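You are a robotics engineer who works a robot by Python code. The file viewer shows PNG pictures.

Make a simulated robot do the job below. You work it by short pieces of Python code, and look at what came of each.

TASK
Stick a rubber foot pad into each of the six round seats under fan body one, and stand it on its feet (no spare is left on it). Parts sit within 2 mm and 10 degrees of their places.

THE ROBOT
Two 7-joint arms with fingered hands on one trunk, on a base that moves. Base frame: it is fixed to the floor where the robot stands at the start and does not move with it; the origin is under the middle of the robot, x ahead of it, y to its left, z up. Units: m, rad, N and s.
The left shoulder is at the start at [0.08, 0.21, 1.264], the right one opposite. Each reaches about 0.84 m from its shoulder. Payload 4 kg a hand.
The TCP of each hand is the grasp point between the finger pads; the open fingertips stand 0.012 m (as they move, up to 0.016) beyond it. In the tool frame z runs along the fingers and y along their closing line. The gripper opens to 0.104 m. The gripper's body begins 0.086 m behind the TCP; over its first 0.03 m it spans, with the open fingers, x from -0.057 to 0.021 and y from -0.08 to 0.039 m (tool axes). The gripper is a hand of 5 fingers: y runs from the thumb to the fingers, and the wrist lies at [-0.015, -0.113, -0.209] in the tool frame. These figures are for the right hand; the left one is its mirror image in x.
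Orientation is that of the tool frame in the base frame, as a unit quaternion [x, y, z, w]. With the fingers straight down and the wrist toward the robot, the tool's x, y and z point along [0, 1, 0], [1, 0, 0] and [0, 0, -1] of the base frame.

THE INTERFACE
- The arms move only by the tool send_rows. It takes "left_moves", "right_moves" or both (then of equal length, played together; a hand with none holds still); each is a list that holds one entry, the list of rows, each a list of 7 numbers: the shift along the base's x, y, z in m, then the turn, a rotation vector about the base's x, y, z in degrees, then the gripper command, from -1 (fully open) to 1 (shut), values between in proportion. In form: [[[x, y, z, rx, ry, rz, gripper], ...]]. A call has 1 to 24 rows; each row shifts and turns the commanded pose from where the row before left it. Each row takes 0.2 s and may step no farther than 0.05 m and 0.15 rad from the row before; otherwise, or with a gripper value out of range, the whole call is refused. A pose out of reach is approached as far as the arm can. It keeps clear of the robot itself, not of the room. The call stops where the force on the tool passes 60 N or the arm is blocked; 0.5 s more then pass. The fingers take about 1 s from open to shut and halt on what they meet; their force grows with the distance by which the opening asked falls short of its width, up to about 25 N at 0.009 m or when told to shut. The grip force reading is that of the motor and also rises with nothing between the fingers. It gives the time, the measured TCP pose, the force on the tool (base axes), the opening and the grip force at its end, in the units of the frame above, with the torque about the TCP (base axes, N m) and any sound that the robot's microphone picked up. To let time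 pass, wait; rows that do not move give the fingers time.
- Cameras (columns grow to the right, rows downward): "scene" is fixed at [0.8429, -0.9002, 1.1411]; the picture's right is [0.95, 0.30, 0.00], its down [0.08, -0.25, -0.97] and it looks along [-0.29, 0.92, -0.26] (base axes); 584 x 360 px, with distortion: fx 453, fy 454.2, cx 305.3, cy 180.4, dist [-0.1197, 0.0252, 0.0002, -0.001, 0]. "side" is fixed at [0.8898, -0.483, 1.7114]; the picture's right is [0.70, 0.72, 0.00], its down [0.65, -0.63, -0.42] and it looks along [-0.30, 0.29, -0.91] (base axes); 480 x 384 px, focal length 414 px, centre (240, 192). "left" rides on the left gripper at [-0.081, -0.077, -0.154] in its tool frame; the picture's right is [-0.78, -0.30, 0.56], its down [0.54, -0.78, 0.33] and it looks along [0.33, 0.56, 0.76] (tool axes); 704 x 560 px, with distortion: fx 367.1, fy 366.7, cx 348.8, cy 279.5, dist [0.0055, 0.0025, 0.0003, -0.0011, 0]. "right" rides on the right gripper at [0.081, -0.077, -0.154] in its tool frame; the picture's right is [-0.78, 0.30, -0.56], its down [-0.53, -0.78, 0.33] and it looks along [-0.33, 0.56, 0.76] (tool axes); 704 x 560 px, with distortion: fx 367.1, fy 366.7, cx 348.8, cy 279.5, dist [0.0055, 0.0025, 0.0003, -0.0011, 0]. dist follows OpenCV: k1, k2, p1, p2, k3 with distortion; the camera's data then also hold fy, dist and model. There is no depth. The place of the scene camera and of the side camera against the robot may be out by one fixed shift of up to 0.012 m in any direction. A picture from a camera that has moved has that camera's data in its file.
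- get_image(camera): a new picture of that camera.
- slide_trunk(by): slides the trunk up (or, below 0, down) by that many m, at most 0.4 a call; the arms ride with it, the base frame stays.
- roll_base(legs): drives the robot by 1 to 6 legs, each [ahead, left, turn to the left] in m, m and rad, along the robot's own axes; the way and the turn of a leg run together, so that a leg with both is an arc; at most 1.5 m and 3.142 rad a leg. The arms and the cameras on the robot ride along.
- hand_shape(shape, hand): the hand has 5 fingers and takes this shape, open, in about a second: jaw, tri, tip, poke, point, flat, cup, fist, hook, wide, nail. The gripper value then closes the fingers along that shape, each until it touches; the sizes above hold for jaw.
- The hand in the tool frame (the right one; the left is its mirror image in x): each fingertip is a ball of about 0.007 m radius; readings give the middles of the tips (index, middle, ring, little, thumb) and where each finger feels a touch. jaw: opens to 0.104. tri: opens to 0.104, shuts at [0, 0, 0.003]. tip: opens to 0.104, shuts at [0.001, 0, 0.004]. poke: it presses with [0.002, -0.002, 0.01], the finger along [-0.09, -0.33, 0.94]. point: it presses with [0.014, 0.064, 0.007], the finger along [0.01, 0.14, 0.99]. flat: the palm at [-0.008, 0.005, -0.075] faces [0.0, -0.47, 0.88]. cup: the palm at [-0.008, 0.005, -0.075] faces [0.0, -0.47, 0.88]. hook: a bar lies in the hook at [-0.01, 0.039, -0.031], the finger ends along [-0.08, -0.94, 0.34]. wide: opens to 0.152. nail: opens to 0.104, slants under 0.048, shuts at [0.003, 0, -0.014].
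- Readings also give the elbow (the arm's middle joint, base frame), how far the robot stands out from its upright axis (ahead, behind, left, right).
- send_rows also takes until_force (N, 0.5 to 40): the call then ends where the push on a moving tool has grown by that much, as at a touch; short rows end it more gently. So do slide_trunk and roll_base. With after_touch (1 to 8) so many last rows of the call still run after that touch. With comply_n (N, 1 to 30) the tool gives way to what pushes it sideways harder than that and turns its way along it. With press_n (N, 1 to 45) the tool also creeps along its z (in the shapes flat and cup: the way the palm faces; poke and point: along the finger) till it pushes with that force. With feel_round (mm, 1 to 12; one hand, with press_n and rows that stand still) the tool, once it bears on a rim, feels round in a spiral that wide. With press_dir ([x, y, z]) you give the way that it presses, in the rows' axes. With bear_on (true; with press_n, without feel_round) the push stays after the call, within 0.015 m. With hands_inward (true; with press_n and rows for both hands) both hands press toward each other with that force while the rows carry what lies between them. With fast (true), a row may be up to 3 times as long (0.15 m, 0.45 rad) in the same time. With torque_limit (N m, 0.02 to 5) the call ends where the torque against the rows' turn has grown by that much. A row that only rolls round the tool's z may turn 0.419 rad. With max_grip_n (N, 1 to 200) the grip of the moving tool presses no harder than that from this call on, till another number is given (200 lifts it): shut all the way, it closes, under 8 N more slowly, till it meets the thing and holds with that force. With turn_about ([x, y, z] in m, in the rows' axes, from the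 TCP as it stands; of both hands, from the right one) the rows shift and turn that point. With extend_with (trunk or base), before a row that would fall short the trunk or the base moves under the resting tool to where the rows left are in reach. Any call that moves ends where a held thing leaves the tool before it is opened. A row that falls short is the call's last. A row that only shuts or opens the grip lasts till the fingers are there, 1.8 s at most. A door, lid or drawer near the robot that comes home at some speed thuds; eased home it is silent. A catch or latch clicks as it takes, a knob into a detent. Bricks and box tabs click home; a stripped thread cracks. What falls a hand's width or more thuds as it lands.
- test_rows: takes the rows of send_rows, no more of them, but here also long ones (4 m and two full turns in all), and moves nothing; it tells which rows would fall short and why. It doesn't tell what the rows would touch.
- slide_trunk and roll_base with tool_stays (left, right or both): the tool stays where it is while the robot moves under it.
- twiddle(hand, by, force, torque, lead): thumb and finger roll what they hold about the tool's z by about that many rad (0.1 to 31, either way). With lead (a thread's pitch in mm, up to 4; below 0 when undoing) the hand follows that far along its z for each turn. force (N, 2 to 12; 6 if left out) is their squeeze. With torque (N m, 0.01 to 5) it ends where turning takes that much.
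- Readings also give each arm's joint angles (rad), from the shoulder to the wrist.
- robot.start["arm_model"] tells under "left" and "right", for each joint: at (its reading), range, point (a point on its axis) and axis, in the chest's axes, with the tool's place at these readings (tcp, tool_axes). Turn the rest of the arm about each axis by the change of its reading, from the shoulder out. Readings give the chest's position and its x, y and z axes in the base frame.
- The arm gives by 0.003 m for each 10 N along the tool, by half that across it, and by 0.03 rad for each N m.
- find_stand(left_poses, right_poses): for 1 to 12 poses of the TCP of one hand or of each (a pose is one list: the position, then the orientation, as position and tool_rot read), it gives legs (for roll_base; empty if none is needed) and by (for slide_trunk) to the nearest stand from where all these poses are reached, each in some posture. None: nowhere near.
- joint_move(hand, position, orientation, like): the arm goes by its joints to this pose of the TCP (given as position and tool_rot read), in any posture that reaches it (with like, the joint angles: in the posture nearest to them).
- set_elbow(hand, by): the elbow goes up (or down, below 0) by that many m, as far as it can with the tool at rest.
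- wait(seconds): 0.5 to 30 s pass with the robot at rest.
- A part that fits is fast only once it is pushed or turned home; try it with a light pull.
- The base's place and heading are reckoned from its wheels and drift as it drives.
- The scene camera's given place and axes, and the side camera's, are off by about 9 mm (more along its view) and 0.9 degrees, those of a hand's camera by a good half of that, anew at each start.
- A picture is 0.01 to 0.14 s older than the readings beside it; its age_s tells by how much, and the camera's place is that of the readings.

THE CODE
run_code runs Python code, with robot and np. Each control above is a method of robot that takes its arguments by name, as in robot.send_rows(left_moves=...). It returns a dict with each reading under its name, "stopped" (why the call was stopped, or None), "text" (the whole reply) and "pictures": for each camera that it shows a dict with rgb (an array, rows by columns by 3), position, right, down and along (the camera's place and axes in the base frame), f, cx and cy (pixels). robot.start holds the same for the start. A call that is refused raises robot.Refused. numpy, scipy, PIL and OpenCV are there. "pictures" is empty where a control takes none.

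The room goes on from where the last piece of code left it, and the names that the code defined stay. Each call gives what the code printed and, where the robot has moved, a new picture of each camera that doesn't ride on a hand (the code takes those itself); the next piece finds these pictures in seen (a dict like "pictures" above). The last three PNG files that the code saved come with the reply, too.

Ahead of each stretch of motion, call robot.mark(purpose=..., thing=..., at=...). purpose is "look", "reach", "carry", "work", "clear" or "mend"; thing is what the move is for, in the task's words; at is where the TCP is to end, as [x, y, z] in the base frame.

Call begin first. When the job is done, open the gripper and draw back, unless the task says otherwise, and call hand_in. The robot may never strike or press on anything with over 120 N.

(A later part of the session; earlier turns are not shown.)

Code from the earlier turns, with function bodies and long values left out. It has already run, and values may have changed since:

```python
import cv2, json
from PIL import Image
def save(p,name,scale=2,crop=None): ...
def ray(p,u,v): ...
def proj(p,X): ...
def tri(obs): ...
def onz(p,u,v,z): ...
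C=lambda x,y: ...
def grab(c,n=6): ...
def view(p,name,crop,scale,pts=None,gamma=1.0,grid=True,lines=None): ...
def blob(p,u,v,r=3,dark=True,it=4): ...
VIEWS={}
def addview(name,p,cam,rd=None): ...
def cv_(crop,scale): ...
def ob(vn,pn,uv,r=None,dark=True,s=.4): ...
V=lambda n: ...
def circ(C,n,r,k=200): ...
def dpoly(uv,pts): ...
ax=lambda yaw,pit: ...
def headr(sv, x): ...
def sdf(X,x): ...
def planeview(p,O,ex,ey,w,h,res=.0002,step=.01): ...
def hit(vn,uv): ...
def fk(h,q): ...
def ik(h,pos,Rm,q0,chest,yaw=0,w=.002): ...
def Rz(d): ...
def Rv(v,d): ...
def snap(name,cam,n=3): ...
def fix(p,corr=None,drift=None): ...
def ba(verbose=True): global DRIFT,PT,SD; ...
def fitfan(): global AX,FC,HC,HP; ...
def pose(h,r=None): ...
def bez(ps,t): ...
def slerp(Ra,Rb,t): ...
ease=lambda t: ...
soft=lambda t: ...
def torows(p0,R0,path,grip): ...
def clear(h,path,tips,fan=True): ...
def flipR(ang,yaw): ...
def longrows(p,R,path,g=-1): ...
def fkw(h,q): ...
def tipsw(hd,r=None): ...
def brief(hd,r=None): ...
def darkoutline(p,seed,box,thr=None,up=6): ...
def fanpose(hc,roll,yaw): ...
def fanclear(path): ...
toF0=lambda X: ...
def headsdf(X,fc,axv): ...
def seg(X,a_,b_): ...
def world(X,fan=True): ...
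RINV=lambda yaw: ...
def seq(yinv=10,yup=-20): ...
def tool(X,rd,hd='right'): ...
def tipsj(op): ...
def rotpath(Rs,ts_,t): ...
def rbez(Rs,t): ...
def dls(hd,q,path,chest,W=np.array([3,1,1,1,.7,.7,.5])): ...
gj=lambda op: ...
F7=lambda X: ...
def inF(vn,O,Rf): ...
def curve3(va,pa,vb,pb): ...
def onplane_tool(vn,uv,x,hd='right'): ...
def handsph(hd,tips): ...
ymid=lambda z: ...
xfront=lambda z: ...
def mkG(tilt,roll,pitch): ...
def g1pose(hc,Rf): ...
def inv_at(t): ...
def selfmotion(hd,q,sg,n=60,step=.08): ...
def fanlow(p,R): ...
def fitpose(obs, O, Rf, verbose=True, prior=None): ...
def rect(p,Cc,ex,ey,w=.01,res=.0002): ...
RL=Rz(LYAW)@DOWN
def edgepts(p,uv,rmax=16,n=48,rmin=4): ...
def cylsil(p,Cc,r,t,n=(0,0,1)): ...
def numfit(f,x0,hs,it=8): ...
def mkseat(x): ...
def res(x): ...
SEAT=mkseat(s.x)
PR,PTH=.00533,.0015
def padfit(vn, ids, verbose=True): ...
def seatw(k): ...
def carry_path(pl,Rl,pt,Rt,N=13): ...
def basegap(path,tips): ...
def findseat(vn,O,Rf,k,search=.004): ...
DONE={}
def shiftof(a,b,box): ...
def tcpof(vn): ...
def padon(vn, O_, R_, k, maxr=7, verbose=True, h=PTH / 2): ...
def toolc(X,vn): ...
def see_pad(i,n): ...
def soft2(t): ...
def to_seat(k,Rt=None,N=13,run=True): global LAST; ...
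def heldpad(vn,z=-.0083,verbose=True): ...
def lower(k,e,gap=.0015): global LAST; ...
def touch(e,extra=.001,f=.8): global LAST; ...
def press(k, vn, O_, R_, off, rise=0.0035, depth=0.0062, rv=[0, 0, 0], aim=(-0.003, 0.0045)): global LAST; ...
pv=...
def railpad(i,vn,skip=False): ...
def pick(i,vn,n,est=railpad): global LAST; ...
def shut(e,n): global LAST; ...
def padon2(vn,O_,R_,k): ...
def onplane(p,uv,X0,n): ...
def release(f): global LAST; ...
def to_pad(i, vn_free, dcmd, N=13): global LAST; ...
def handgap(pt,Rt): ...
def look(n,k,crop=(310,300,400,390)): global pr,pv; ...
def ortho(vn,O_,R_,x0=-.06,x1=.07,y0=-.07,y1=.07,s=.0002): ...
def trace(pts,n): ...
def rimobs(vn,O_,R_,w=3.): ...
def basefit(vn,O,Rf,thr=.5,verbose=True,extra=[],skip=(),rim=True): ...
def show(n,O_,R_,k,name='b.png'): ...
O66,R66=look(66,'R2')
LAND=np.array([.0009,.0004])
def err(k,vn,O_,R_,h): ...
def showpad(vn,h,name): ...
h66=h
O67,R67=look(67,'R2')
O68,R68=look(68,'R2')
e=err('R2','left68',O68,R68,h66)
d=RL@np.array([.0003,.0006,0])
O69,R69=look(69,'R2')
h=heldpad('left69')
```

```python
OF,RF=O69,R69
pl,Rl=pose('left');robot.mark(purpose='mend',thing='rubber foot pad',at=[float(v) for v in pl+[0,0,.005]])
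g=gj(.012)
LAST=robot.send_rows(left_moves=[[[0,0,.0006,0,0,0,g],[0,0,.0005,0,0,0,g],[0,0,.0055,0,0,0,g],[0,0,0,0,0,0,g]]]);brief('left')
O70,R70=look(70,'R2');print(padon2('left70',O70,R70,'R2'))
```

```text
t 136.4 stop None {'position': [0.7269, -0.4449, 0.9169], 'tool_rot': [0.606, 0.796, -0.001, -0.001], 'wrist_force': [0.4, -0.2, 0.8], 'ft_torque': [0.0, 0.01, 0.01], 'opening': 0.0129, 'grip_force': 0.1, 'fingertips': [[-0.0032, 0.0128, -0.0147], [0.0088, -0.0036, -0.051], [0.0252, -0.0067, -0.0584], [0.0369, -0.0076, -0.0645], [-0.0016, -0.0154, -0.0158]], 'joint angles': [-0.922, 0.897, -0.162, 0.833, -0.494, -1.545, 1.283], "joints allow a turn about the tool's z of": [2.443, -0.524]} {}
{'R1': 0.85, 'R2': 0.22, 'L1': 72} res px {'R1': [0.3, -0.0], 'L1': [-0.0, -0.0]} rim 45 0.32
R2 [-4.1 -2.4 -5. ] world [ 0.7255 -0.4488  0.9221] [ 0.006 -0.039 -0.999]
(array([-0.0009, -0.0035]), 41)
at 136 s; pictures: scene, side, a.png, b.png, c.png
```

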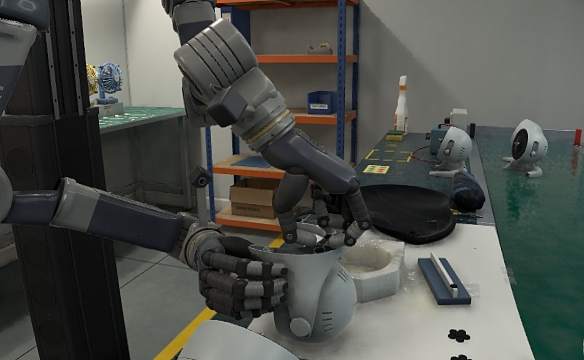

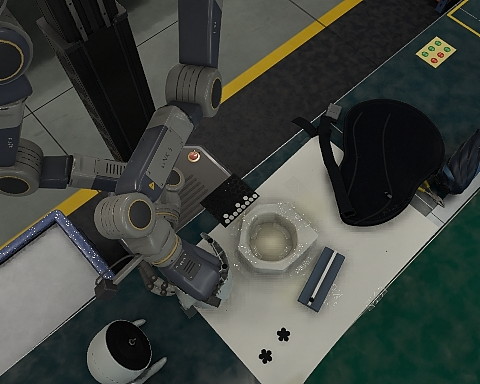

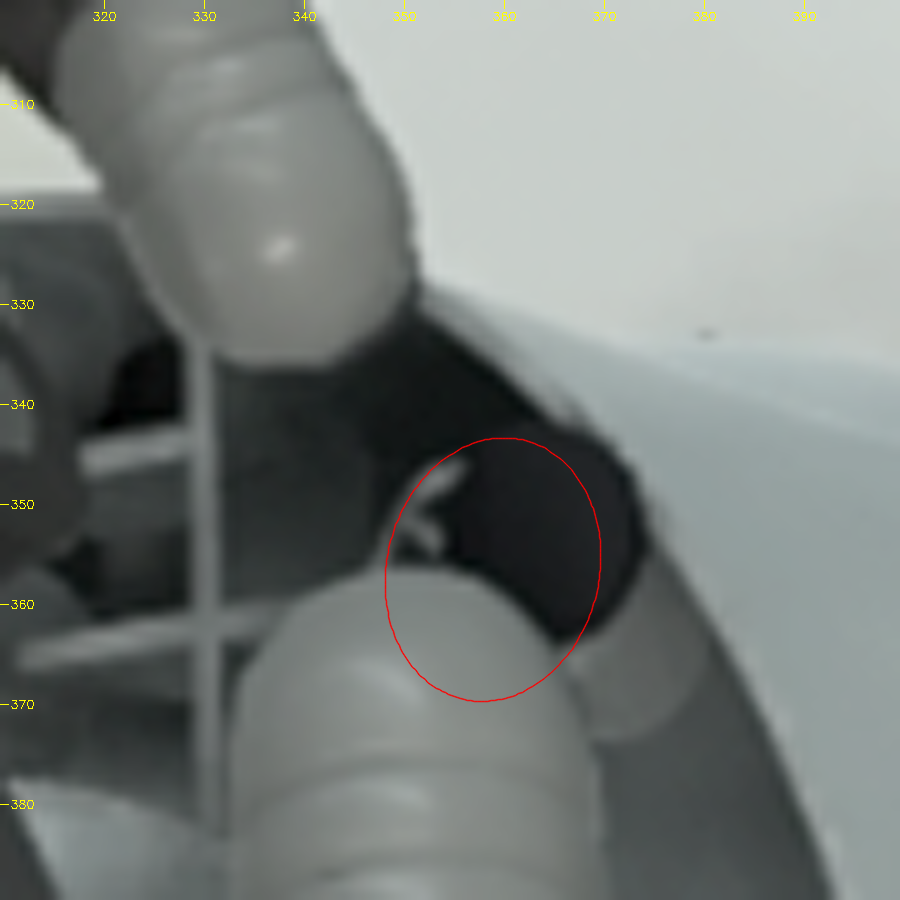

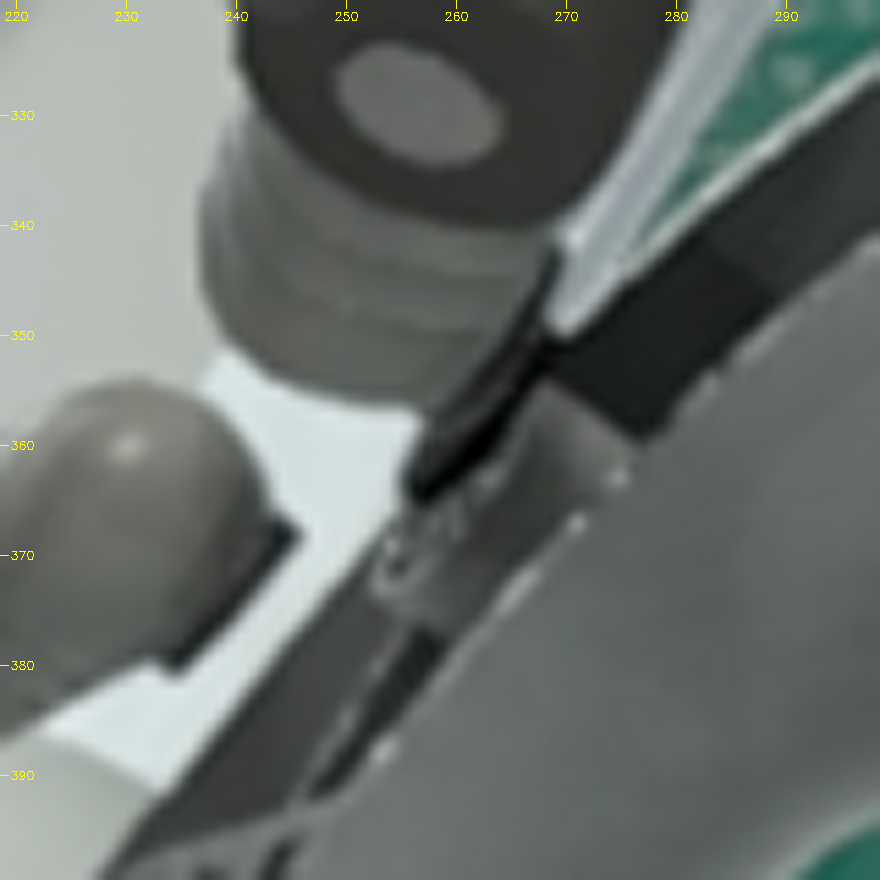

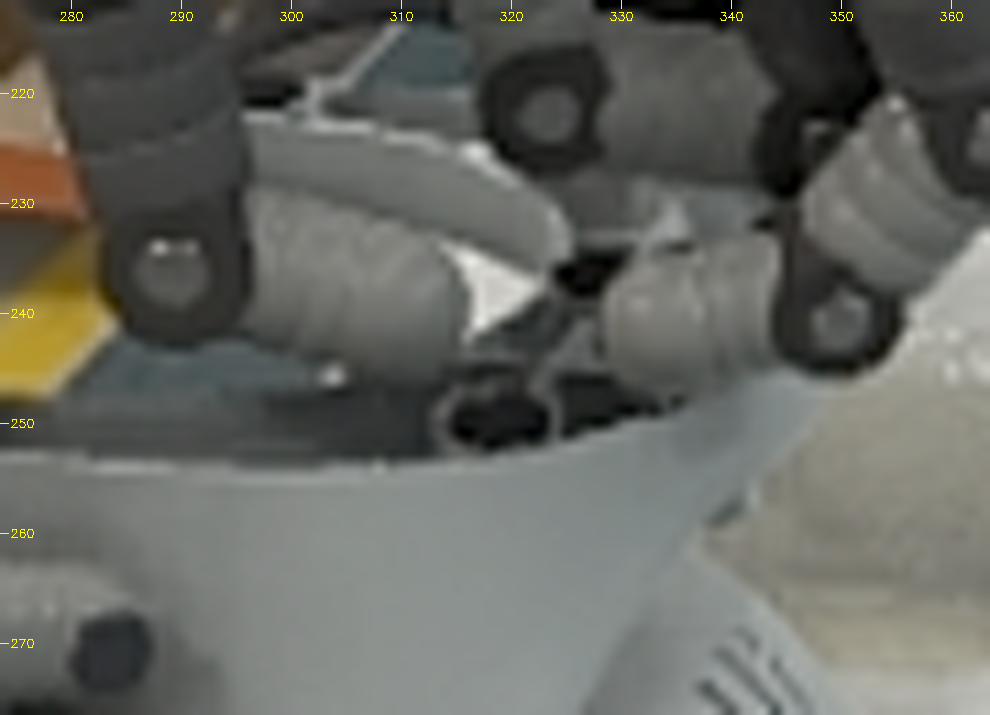

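```python
def ontool(vn,X,z):
    # the point at tool height z on the camera's ray to X
    pc,Rc=tcpof(vn);o=(np.array(V(vn)['position'])-pc)@Rc;q=(np.array(X)-pc)@Rc;return o+(q-o)*(z-o[2])/(q[2]-o[2])
OF,RF=O70,R70;off=padon2('left70',O70,R70,'R2')[0]
S=ontool('left70',O70+R70@SEAT['R2'],-.0023);P=ontool('left70',O70+R70@(SEAT['R2']+np.r_[off,-PTH/2]),-.00305);print(S*1000,P*1000)
u=(S-P)[:2];L_=np.linalg.norm(u);u/=L_;IDX=np.array([-.0035,.0155])
start=P[:2]-u*.0128-IDX;print('start',start*1000,u,L_)
pl,Rl=pose('left');d1=RL@np.r_[start,0];d2=RL@np.r_[u*.0045,0]
robot.mark(purpose='mend',thing='rubber foot pad',at=[float(v) for v in pl+d1+d2+[0,0,-.003]])
g=gj(.012)
rows=[[*map(float,d1*.5+[0,0,.001]),0,0,0,g],[*map(float,d1*.5+[0,0,-.001]),0,0,0,g],[0,0,-.003,0,0,0,g],[0,0,0,0,0,0,g]]
LAST=robot.send_rows(left_moves=[rows]);brief('left')
O71,R71=look(71,'R2',crop=(280,280,370,370));print(padon2('left71',O71,R71,'R2'))
```

```text
[-2.7461 -1.1547 -2.3   ] [-6.2548 -1.3494 -3.05  ]
start [-15.5351 -17.5585] [0.9985 0.0554] 0.0035140782813175976
t 137.4 stop None {'position': [0.714, -0.4637, 0.9147], 'tool_rot': [0.606, 0.796, -0.001, -0.001], 'wrist_force': [0.4, 0.6, 0.4], 'ft_torque': [0.0, 0.04, -0.01], 'opening': 0.0123, 'grip_force': 0.1, 'fingertips': [[-0.0032, 0.0128, -0.0147], [0.0094, -0.0041, -0.0471], [0.0254, -0.0067, -0.0559], [0.0359, -0.0074, -0.0615], [-0.0025, -0.0143, -0.015]], 'joint angles': [-0.967, 0.937, -0.166, 0.757, -0.496, -1.539, 1.335], "joints allow a turn about the tool's z of": [2.443, -0.524]} {}
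{'R1': 0.7, 'R2': 0.15, 'L1': 72} res px {'R1': [0.3, -0.0], 'L1': [-0.0, 0.0]} rim 21 0.23
R2 [12.8 15.6 -6.4] world [ 0.7251 -0.4492  0.9223] [ 0.02  -0.044 -0.999]
(array([-0.0003,  0.0001]), 21)
at 137 s; pictures: scene, side, a.png, b.png, c.png
```

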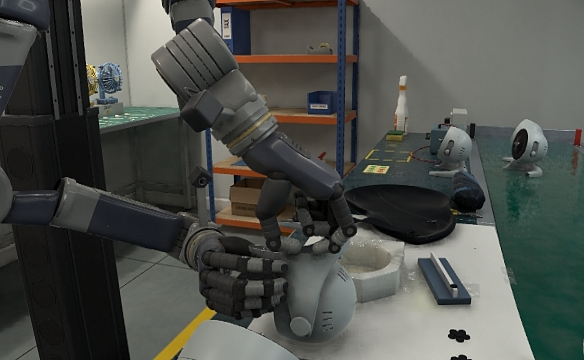

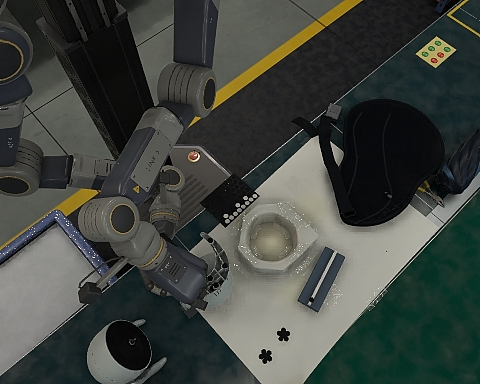

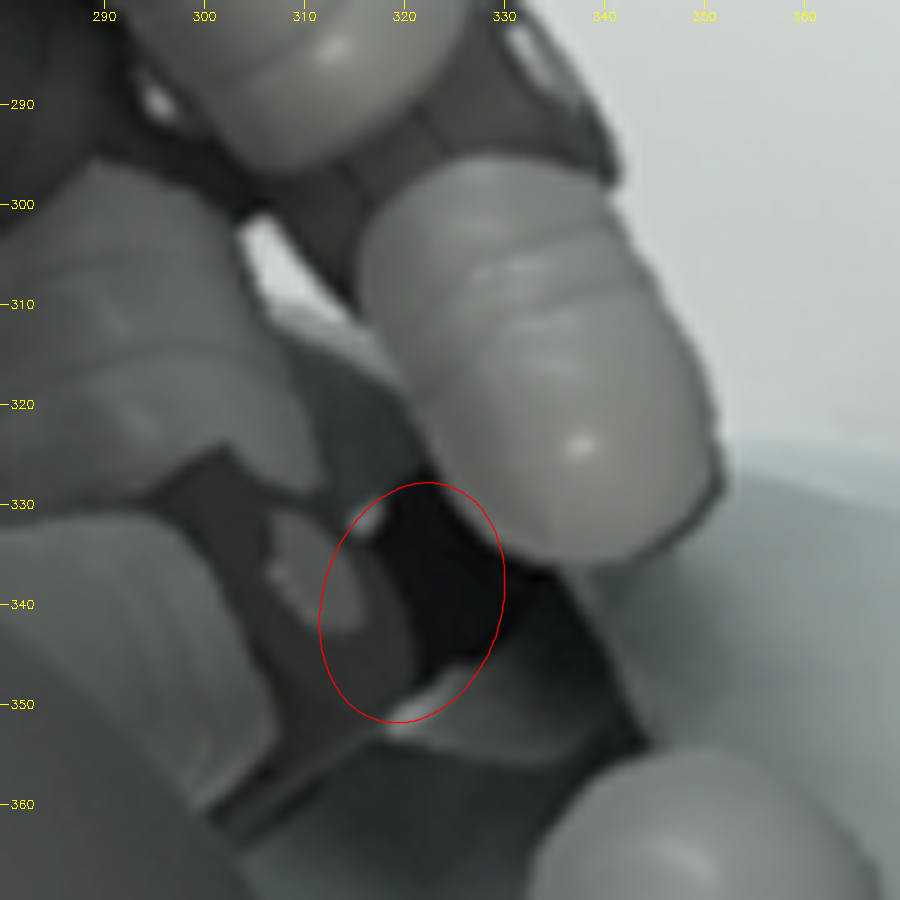

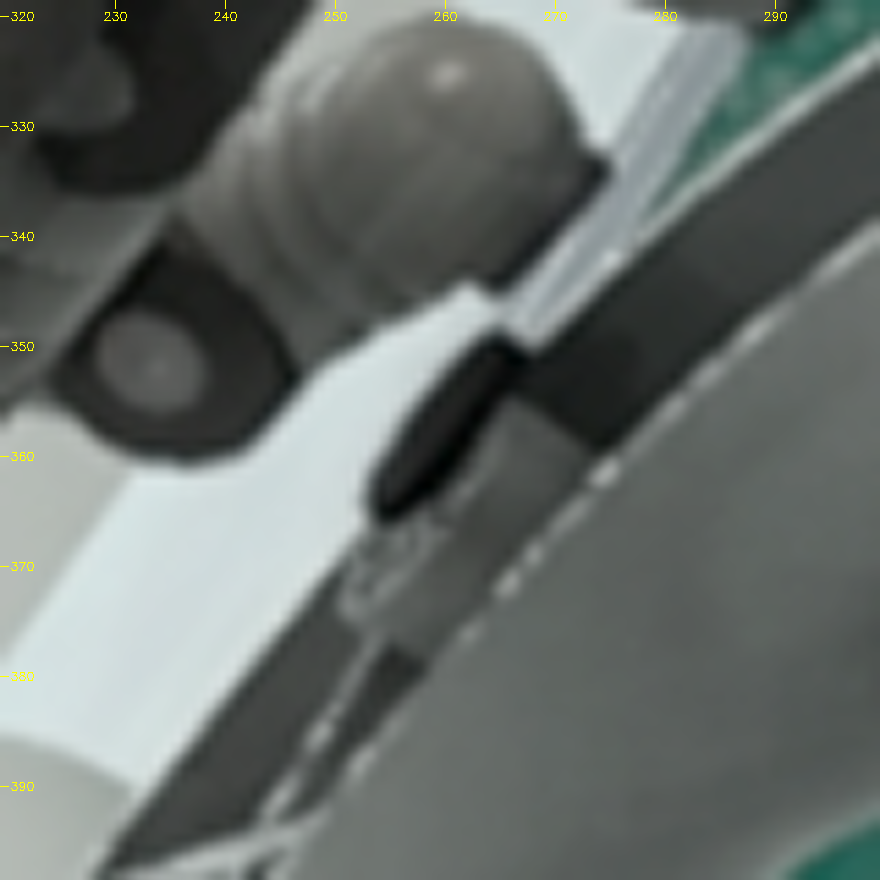

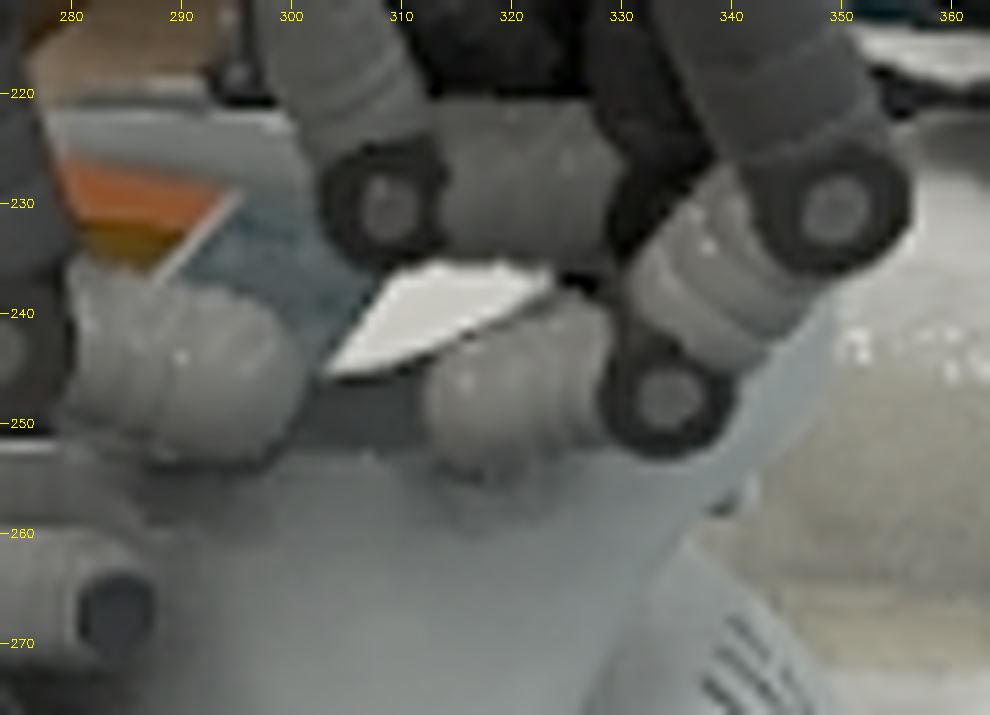

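```python
snap('right71','right',10);pr=V('right71')
view(pr,'a.png',(240,322,290,382),16,gamma=.9)
Pw=O70+R70@(SEAT['R2']+np.r_[off,0]);print(Pw,proj(pr,Pw))
def rtool(uv,dy=0):
    X=onplane(pr,uv,Pw+RL[:,1]*dy,RL[:,1]);return ((X-Pw)@RL*1000).round(1)
for nm,uv,dy in(('pad R bottom',(267,351.5),0),('pad R top',(264.7,349),0),('pad L bottom',(255.5,366),0),('pad L top',(253,363.5),0),('nail L',(265.5,345),-.004),('nail R',(275,334.5),-.004),('seat L',(250.7,373.5),0)):print(nm,rtool(uv,dy))
```

```text
[ 0.7262 -0.4523  0.9223] [[262.665  355.4113]]
pad R bottom [-4.  -0.   1.1]
pad R top [-4.5 -0.  -0.7]
pad L bottom [ 8.5  0.  -0.7]
pad L top [ 8.1  0.  -2.6]
nail L [-3.5 -4.  -2.3]
nail R [-14.   -4.   -0.3]
seat L [14.1 -0.  -1.1]
at 137 s; pictures: a.png
```

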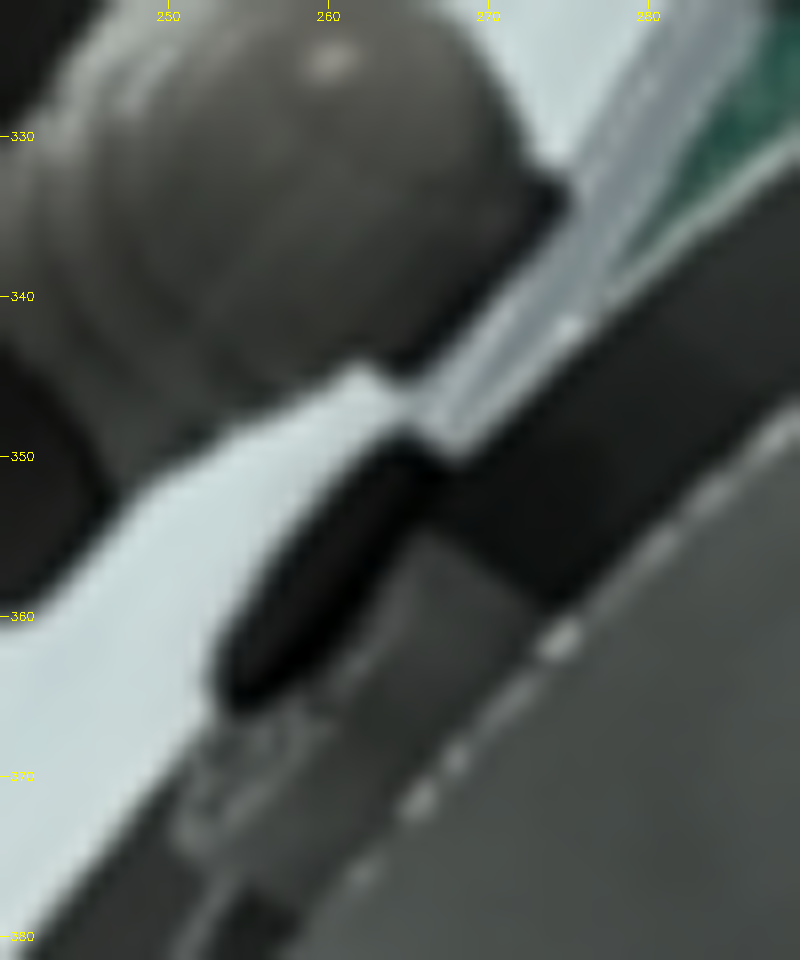

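```python
d2=RL@np.r_[u*.0053,0]
rows=[[*map(float,d2*.3+[0,0,-.0004]),0,0,0,g],[*map(float,d2*.35),0,0,0,g],[*map(float,d2*.35),0,0,0,g],[0,0,0,0,0,0,g],[0,0,0,0,0,0,g]]
LAST=robot.send_rows(left_moves=[rows]);brief('left')
O72,R72=look(72,'R2',crop=(280,280,370,370));print(padon2('left72',O72,R72,'R2'))
snap('right72','right',10);view(V('right72'),'b.png',(240,322,290,382),16,gamma=.9)
```

```text
t 138.5 stop None {'position': [0.7121, -0.4604, 0.9137], 'tool_rot': [0.606, 0.796, -0.001, -0.001], 'wrist_force': [-0.1, -0.5, -0.2], 'mean force': [0.19, 0.27, 0.29], 'ft_torque': [0.02, -0.01, 0.03], 'opening': 0.0123, 'grip_force': 0.0, 'fingertips': [[-0.0032, 0.0128, -0.0147], [0.0094, -0.0041, -0.0471], [0.0254, -0.0067, -0.0559], [0.0359, -0.0074, -0.0615], [-0.0025, -0.0143, -0.015]], 'joint angles': [-0.962, 0.916, -0.168, 0.791, -0.496, -1.548, 1.328], "joints allow a turn about the tool's z of": [2.443, -0.524]} {}
{'R1': 0.72, 'R2': 0.13, 'L1': 72} res px {'R1': [0.4, -0.0], 'L1': [-0.0, 0.0]} rim 21 0.32
R2 [ 8.5 15.4 -7.3] world [ 0.724  -0.4473  0.9226] [ 0.022 -0.044 -0.999]
(array([-0.0006, -0.0015]), 40)
at 139 s; pictures: scene, side, a.png, c.png, b.png
```

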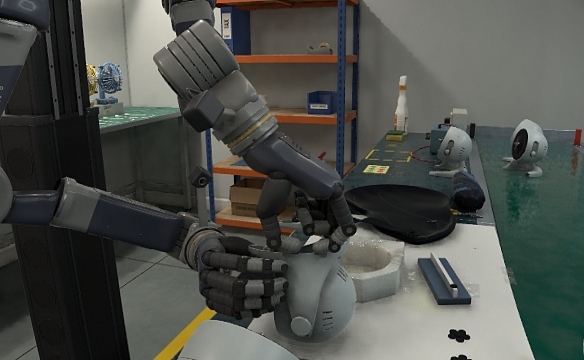

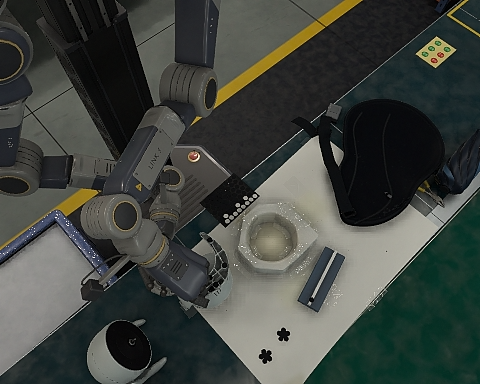

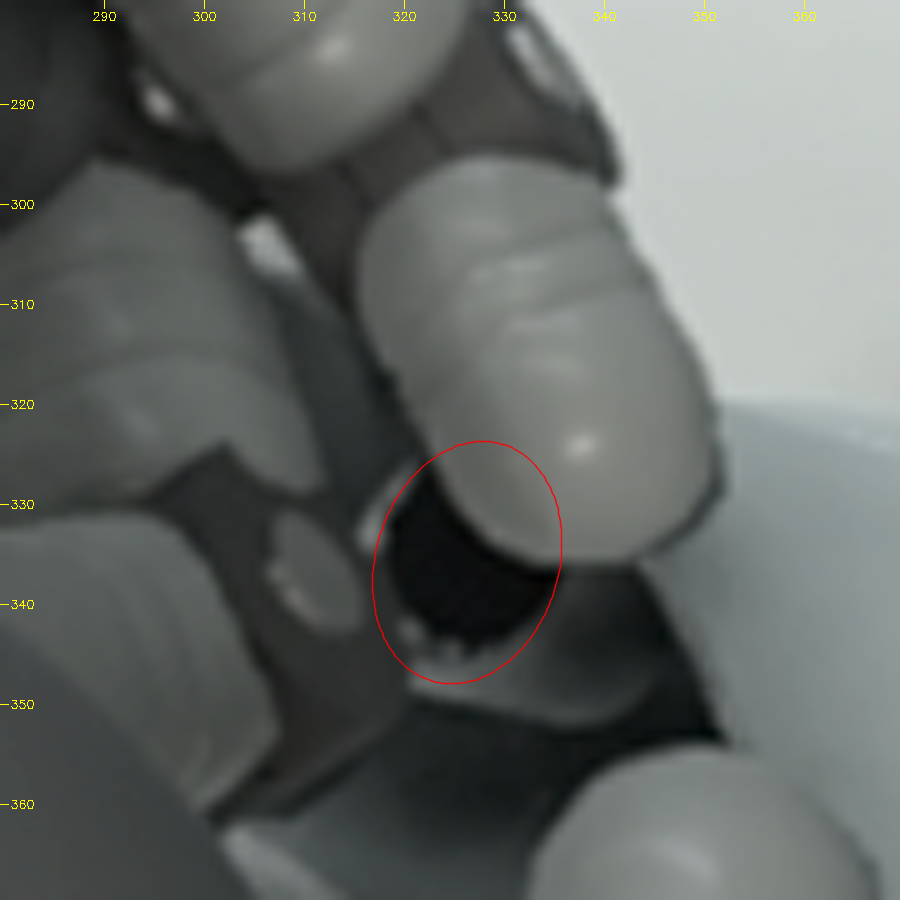

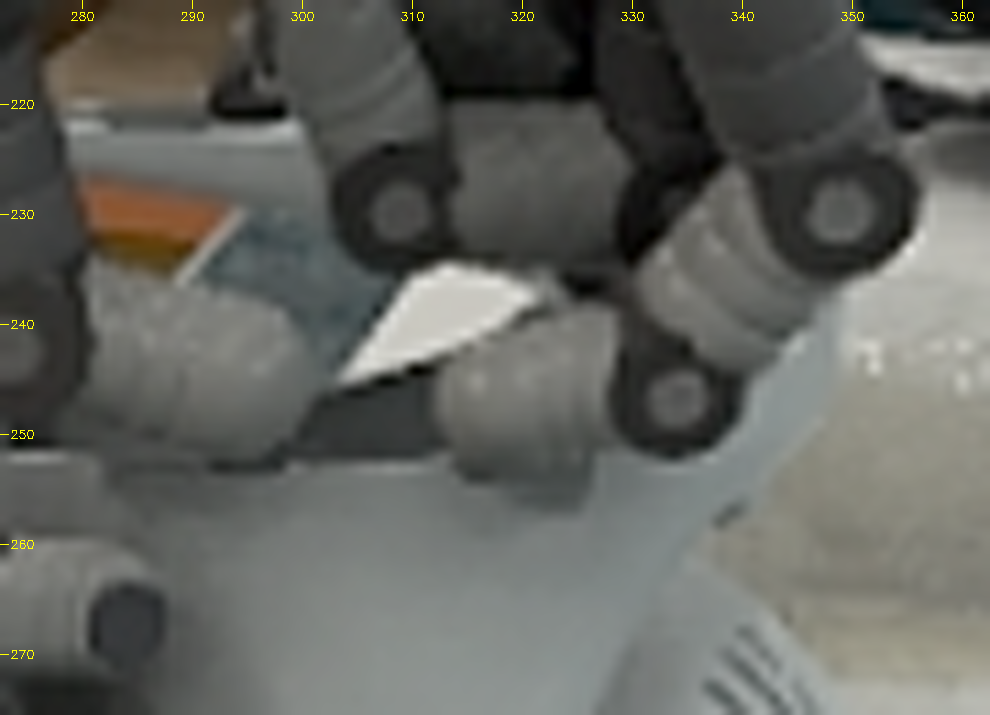

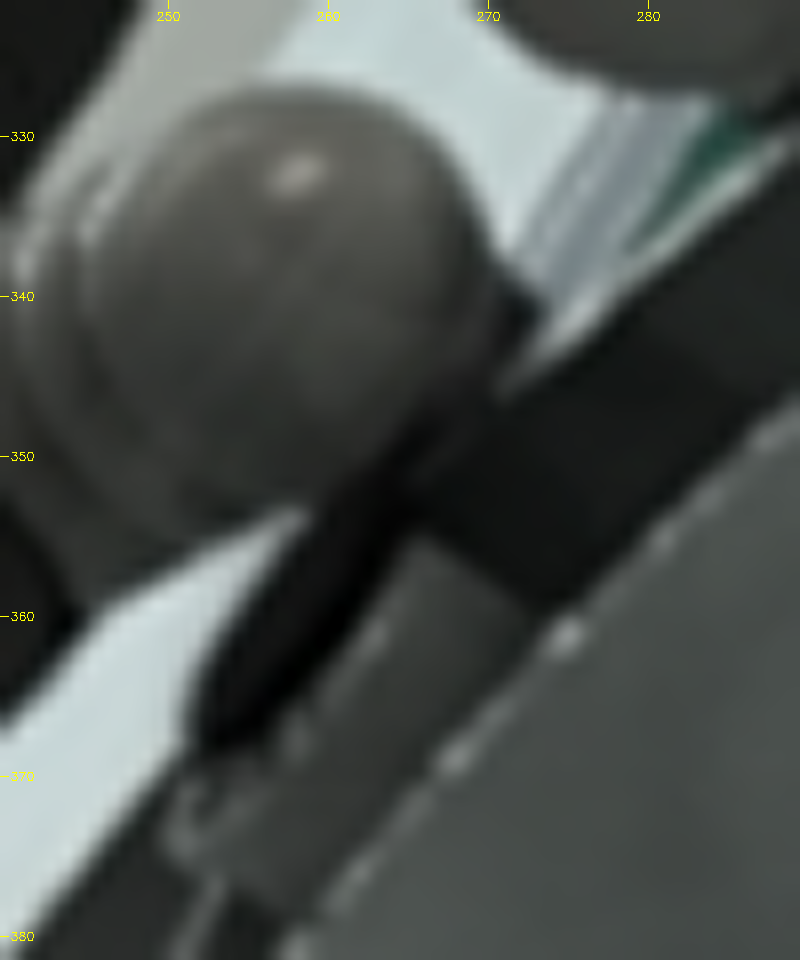

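```python
d2=RL@np.array([.002,-.0001,0])
rows=[[*map(float,d2*.5),0,0,0,g],[*map(float,d2*.5),0,0,0,g],[0,0,0,0,0,0,g],[0,0,0,0,0,0,g]]
LAST=robot.send_rows(left_moves=[rows]);brief('left')
O73,R73=look(73,'R2',crop=(280,280,370,370));print(padon2('left73',O73,R73,'R2'))
snap('right73','right',10);view(V('right73'),'b.png',(240,322,290,382),16,gamma=.9)
view(pv,'c.png',(305,315,350,355),20,gamma=.6)
```

```text
t 139.4 stop None {'position': [0.7116, -0.4569, 0.9132], 'tool_rot': [0.606, 0.796, -0.001, 0.0], 'wrist_force': [-0.1, -0.3, 0.7], 'mean force': [-0.04, -0.48, 0.48], 'ft_torque': [0.02, -0.01, -0.01], 'opening': 0.0124, 'grip_force': 0.0, 'fingertips': [[-0.0032, 0.0128, -0.0147], [0.0094, -0.0041, -0.0471], [0.0254, -0.0067, -0.0559], [0.0359, -0.0074, -0.0615], [-0.0025, -0.0143, -0.015]], 'touch': [[-0.003, 0.0131, -0.0072], None, None, None, None], 'joint angles': [-0.96, 0.908, -0.168, 0.805, -0.497, -1.552, 1.323], "joints allow a turn about the tool's z of": [2.443, -0.524]} {}
{'R1': 0.72, 'R2': 0.18, 'L1': 72} res px {'R1': [0.3, -0.0], 'L1': [-0.0, 0.0]} rim 22 0.4
R2 [ 5.7 15.  -8.5] world [ 0.7246 -0.4472  0.9223] [ 0.024 -0.053 -0.998]
(array([0.0005, 0.0003]), 30)
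at 139 s; pictures: scene, side, a.png, b.png, c.png
```

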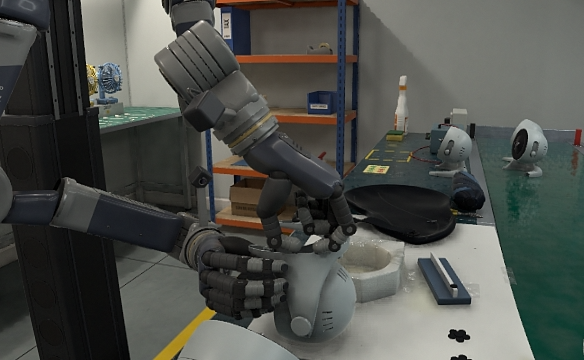

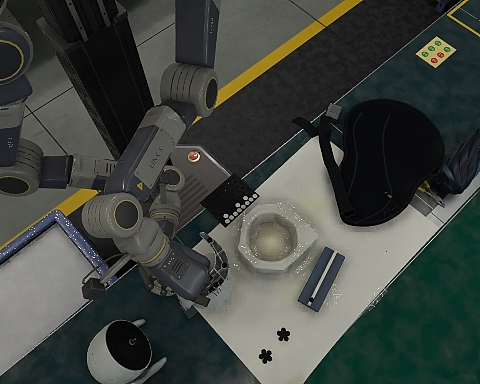

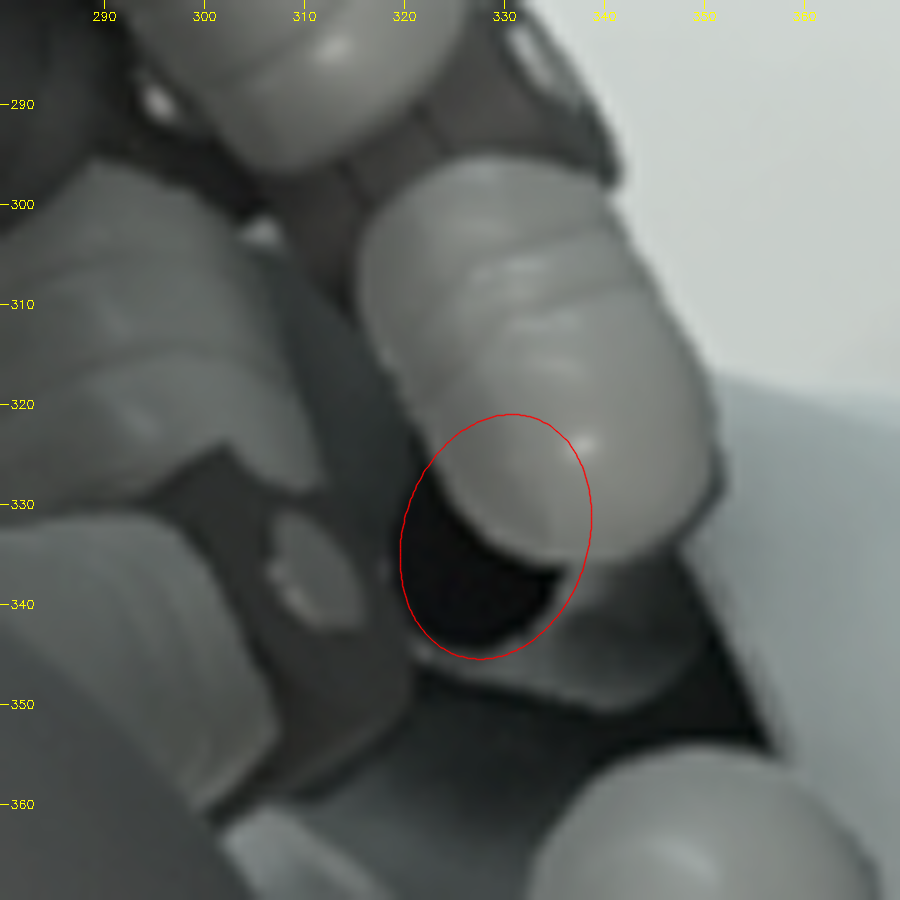

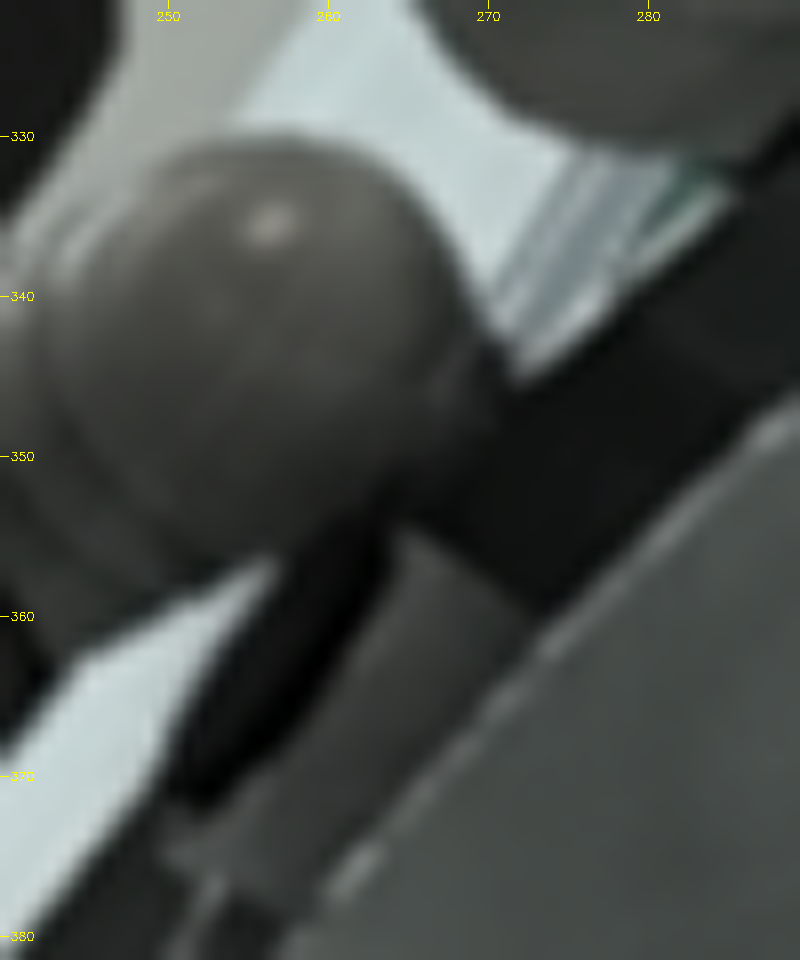

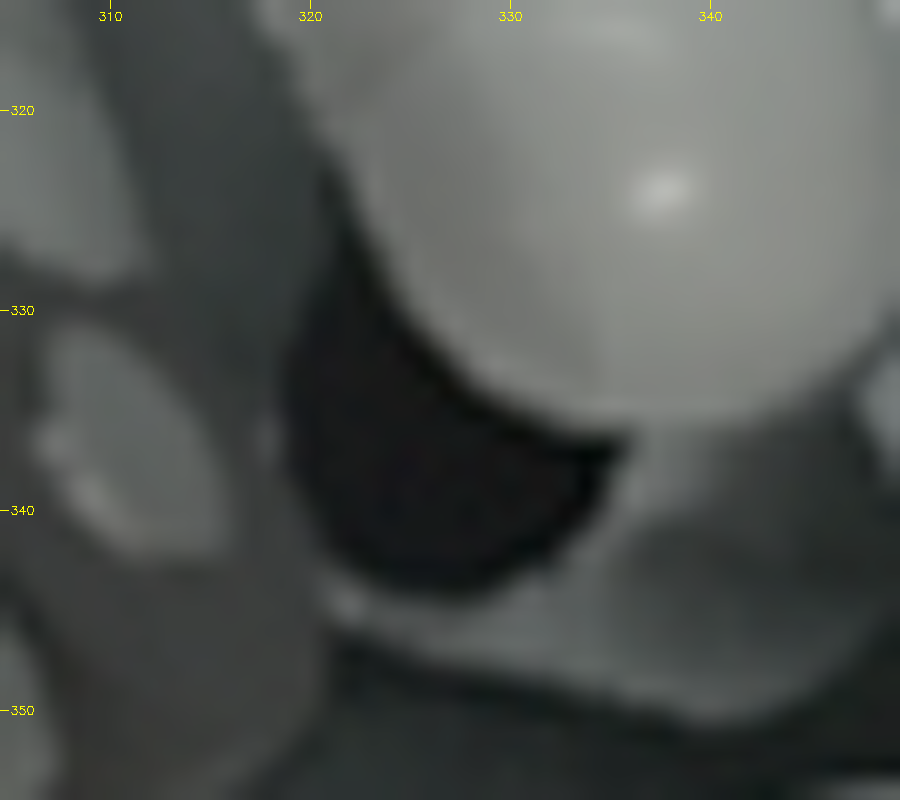

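```python
def pressP(P,rise=.0035,depth=.008,aim=(-.003,.0045)):
    global LAST
    pl,Rl=pose('left');e=Rl@(P-np.array([aim[0],aim[1],-.0066]));print('press move',(e*1000).round(1))
    robot.mark(purpose='work',thing='rubber foot pad',at=[float(v) for v in pl+e])
    dz=e[2]-rise-depth
    rows=[[float(-e[0]*0),0,rise,0,0,0,gj(.012)]] if rise>0 else []
    rows+=[[float(e[0]),float(e[1]),0,0,0,0,1],[0,0,0,0,0,0,1]]+[[0,0,float(dz*f),0,0,0,1] for f in(.45,.35,.2)]+[[0,0,0,0,0,0,1]]*4
    LAST=robot.send_rows(left_moves=[rows]);brief('left');print('right',LAST['right_mean force'],LAST['right_ft_torque'],LAST['right_fingertips'][0])
    return np.array(rows)[:,:3].sum(0)
offR2=np.array([.0003,.0001])
P=ontool('left73',O73+R73@(SEAT['R2']+np.r_[offR2,-PTH]),-.0074);print(P*1000)
OF,RF=O70,R70
dc=pressP(P,rise=.004,depth=.0083)
O74,R74=look(74,'R2')
```

```text
[ 7.5018 16.2697 -7.4   ]
press move [ 8.6 13.3  0.8]
t 141.6 stop None {'position': [0.722, -0.4461, 0.9125], 'tool_rot': [0.606, 0.796, 0.0, 0.004], 'wrist_force': [1.0, -0.1, 8.6], 'mean force': [1.07, -0.88, 9.73], 'ft_torque': [-0.04, -0.04, -0.01], 'opening': 0.0001, 'grip_force': 3.2, 'fingertips': [[-0.0035, 0.0049, -0.0152], [0.0084, -0.0032, -0.0533], [0.0253, -0.0056, -0.0598], [0.0364, -0.007, -0.0658], [-0.0032, -0.0075, -0.0163]], 'joint angles': [-0.927, 0.88, -0.166, 0.845, -0.499, -1.538, 1.299], "joints allow a turn about the tool's z of": [2.443, -0.524]} {}
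right [0.16, -2.18, -3.04] [-0.05, 0.12, -0.05] [0.0077, 0.0117, 0.0021]
{'R1': 0.85, 'R2': 0.31, 'L1': 72} res px {'R1': [0.3, 0.0], 'L1': [-0.0, -0.0]} rim 38 0.4
R2 [-6.   2.4 -9.3] world [ 0.7269 -0.4503  0.9212] [-0.001 -0.038 -0.999]
at 142 s; pictures: scene, side, a.png, b.png, c.png
```

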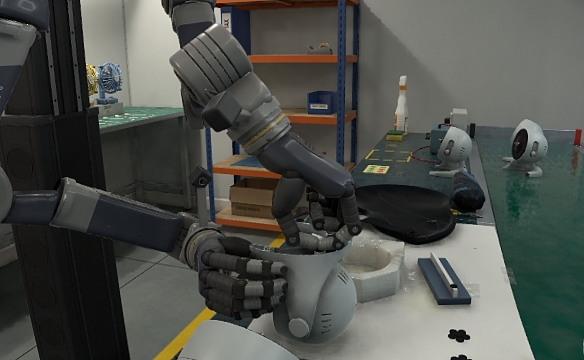

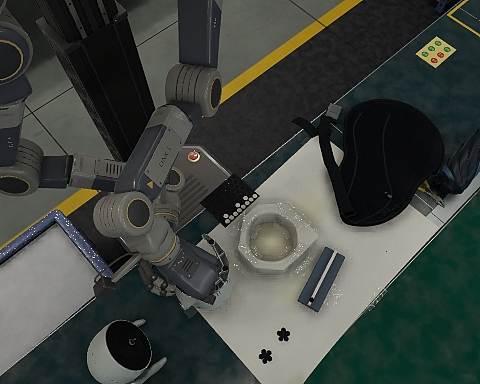

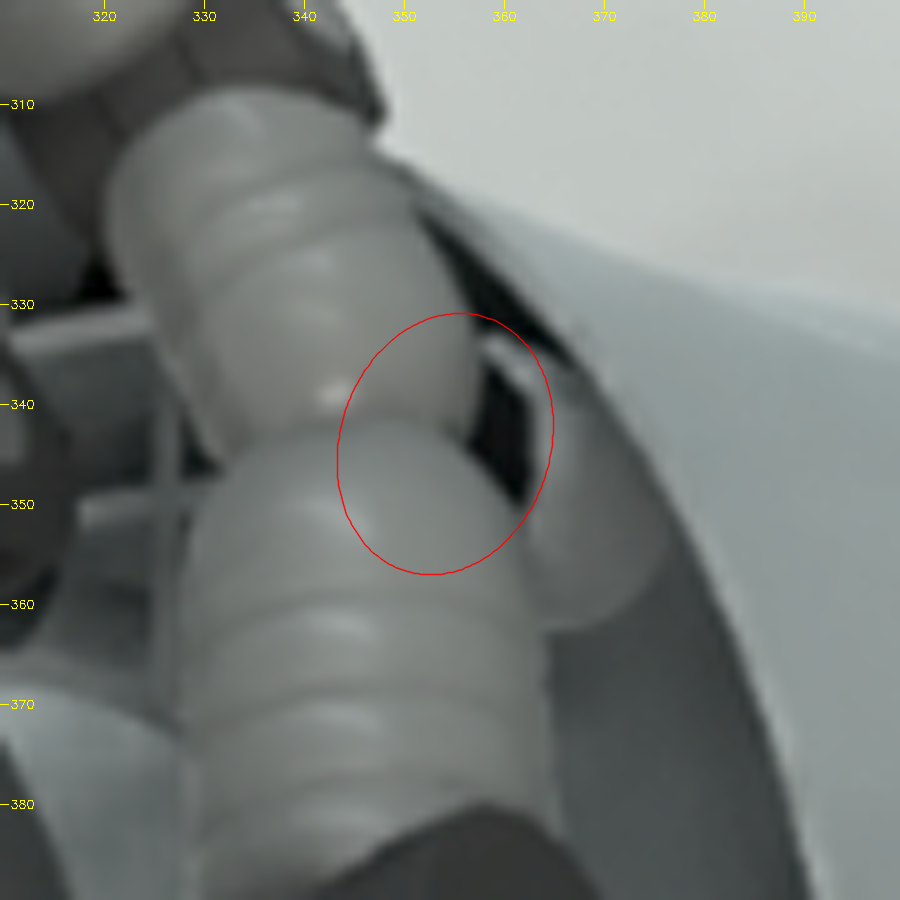

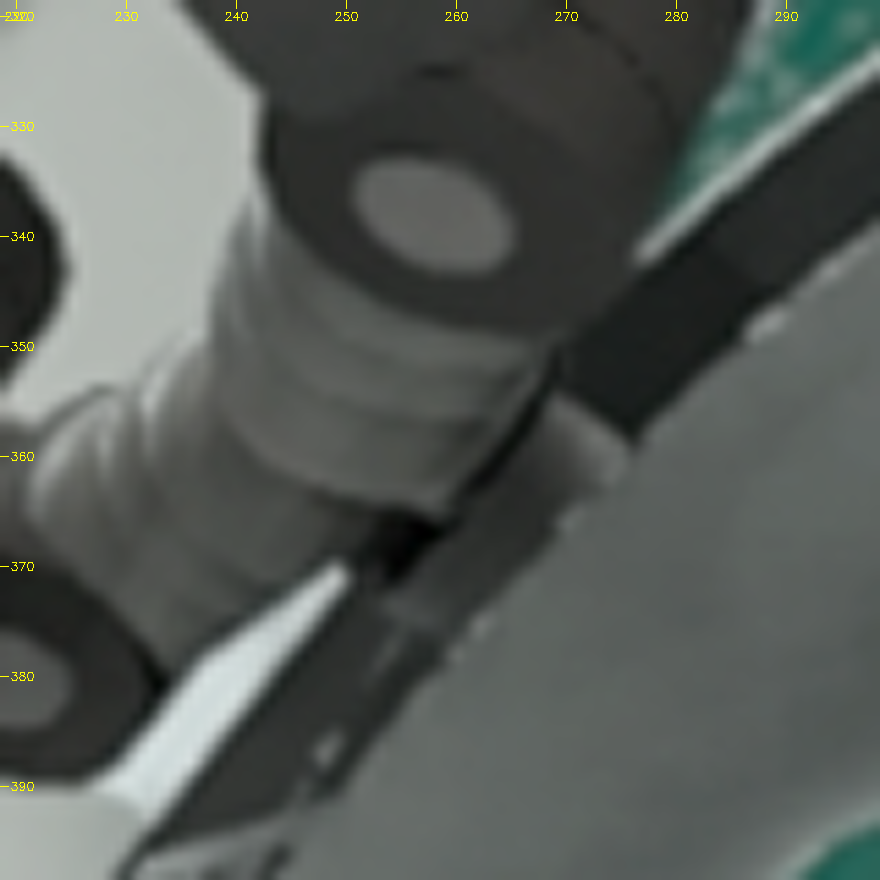

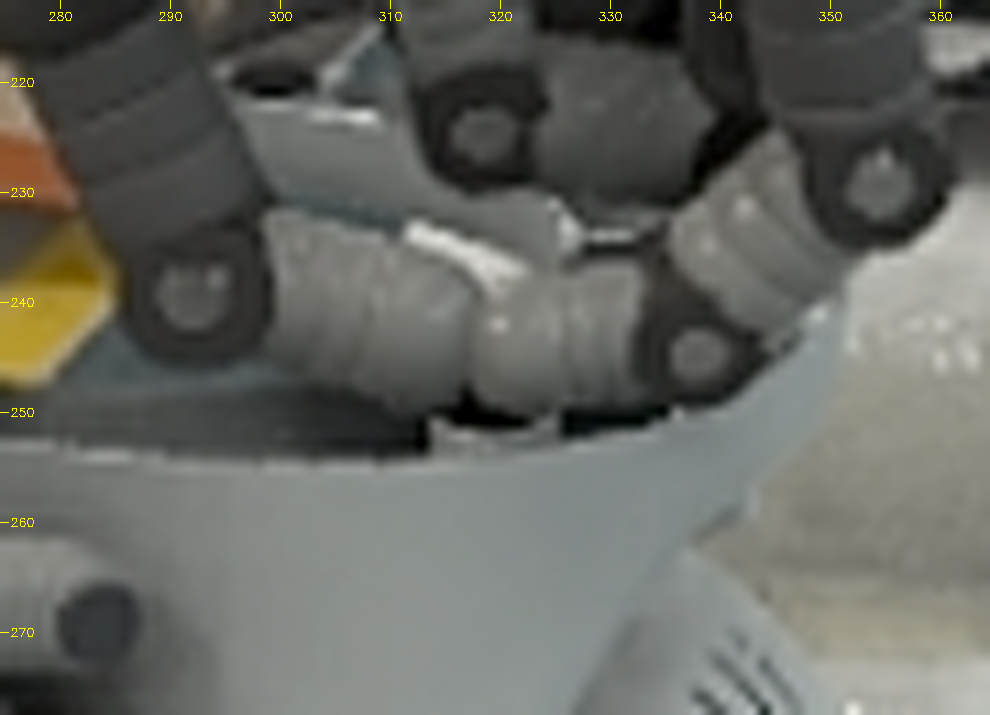

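```python
DONE['R2']=np.r_[offR2,0]
PINCH=np.array([-.0026,.0002,-.0101])
pl,Rl=pose('left')
print(robot.test_rows(left_moves=[[[*map(float,PT['p5']-RL@PINCH+[.002,.001,.1]-pl),0,0,0,1],[0,0,-.101,0,0,0,1]]])['text'].split('\n')[0])
def railpad1(i,vn):
    pv=V(vn);X0=PT['p%d'%i]+[.002,.0012,-.0006]
    uv=proj(pv,X0)[0];uv=blob(VIEWS[vn],*uv,r=11);E=edgepts(VIEWS[vn],uv,21,n=72)[:,:2]
    f=lambda x,E_:dpoly(cylsil(pv,X0+x,PR,PTH),E_)
    x,r_=numfit(lambda x:np.r_[f(x,E),x[2]/.0005],np.zeros(3),[1e-4]*3);E2=E[np.abs(r_[:-1])<.5]
    x,r_=numfit(lambda x:np.r_[f(x,E2),x[2]/.002],x,[1e-4]*3)
    return toolc(X0+x,vn)
for i,vn in((4,'left63'),(4,'left64'),(3,'left54'),(3,'left55'),(2,'left47')):print(vn,(railpad1(i,vn)*1000).round(1),(railpad(i,vn)*1000).round(1))
to_pad(5,'left73',dc,N=13)
snap('left75','left',6);e0=railpad1(5,'left75');print(e0*1000,tcpof('left75')[0])
view(V('left75'),'c.png',(280,260,560,420),4,gamma=.8,pts=[PT['p5']])
```

```text
every row is in reach
left63 [-1.1  1.3  4.9] [-1.4  1.1  4.3]
left64 [ -3.2   0.4 -10.7] [ -3.5   0.1 -11.3]
left54 [-3.6  1.1  3.4] [-3.7  1.   3.1]
left55 [-2.4 -0.6 -9.1] [-2.4 -0.6 -9.2]
left47 [-2.4  0.4 -9.8] [ -2.5   0.3 -10.2]
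t 144.9 stop None {'position': [0.8859, -0.2719, 0.808], 'tool_rot': [0.605, 0.796, 0.0, -0.001], 'wrist_force': [-0.2, 0.5, -0.9], 'ft_torque': [-0.02, 0.03, 0.0], 'opening': 0.0165, 'grip_force': 0.0, 'fingertips': [[-0.0037, 0.0149, -0.0139], [0.0082, -0.0039, -0.0478], [0.0245, -0.0064, -0.0566], [0.0372, -0.0082, -0.0622], [-0.0032, -0.016, -0.0148]], 'joint angles': [-0.497, 0.841, -0.108, 0.564, -0.473, -1.009, 1.044], "joints allow a turn about the tool's z of": [1.396, -0.349]} {}
[-1.2991  1.7413  4.0071] [ 0.8844 -0.2731  0.8081]
at 145 s; pictures: scene, side, c.png
```

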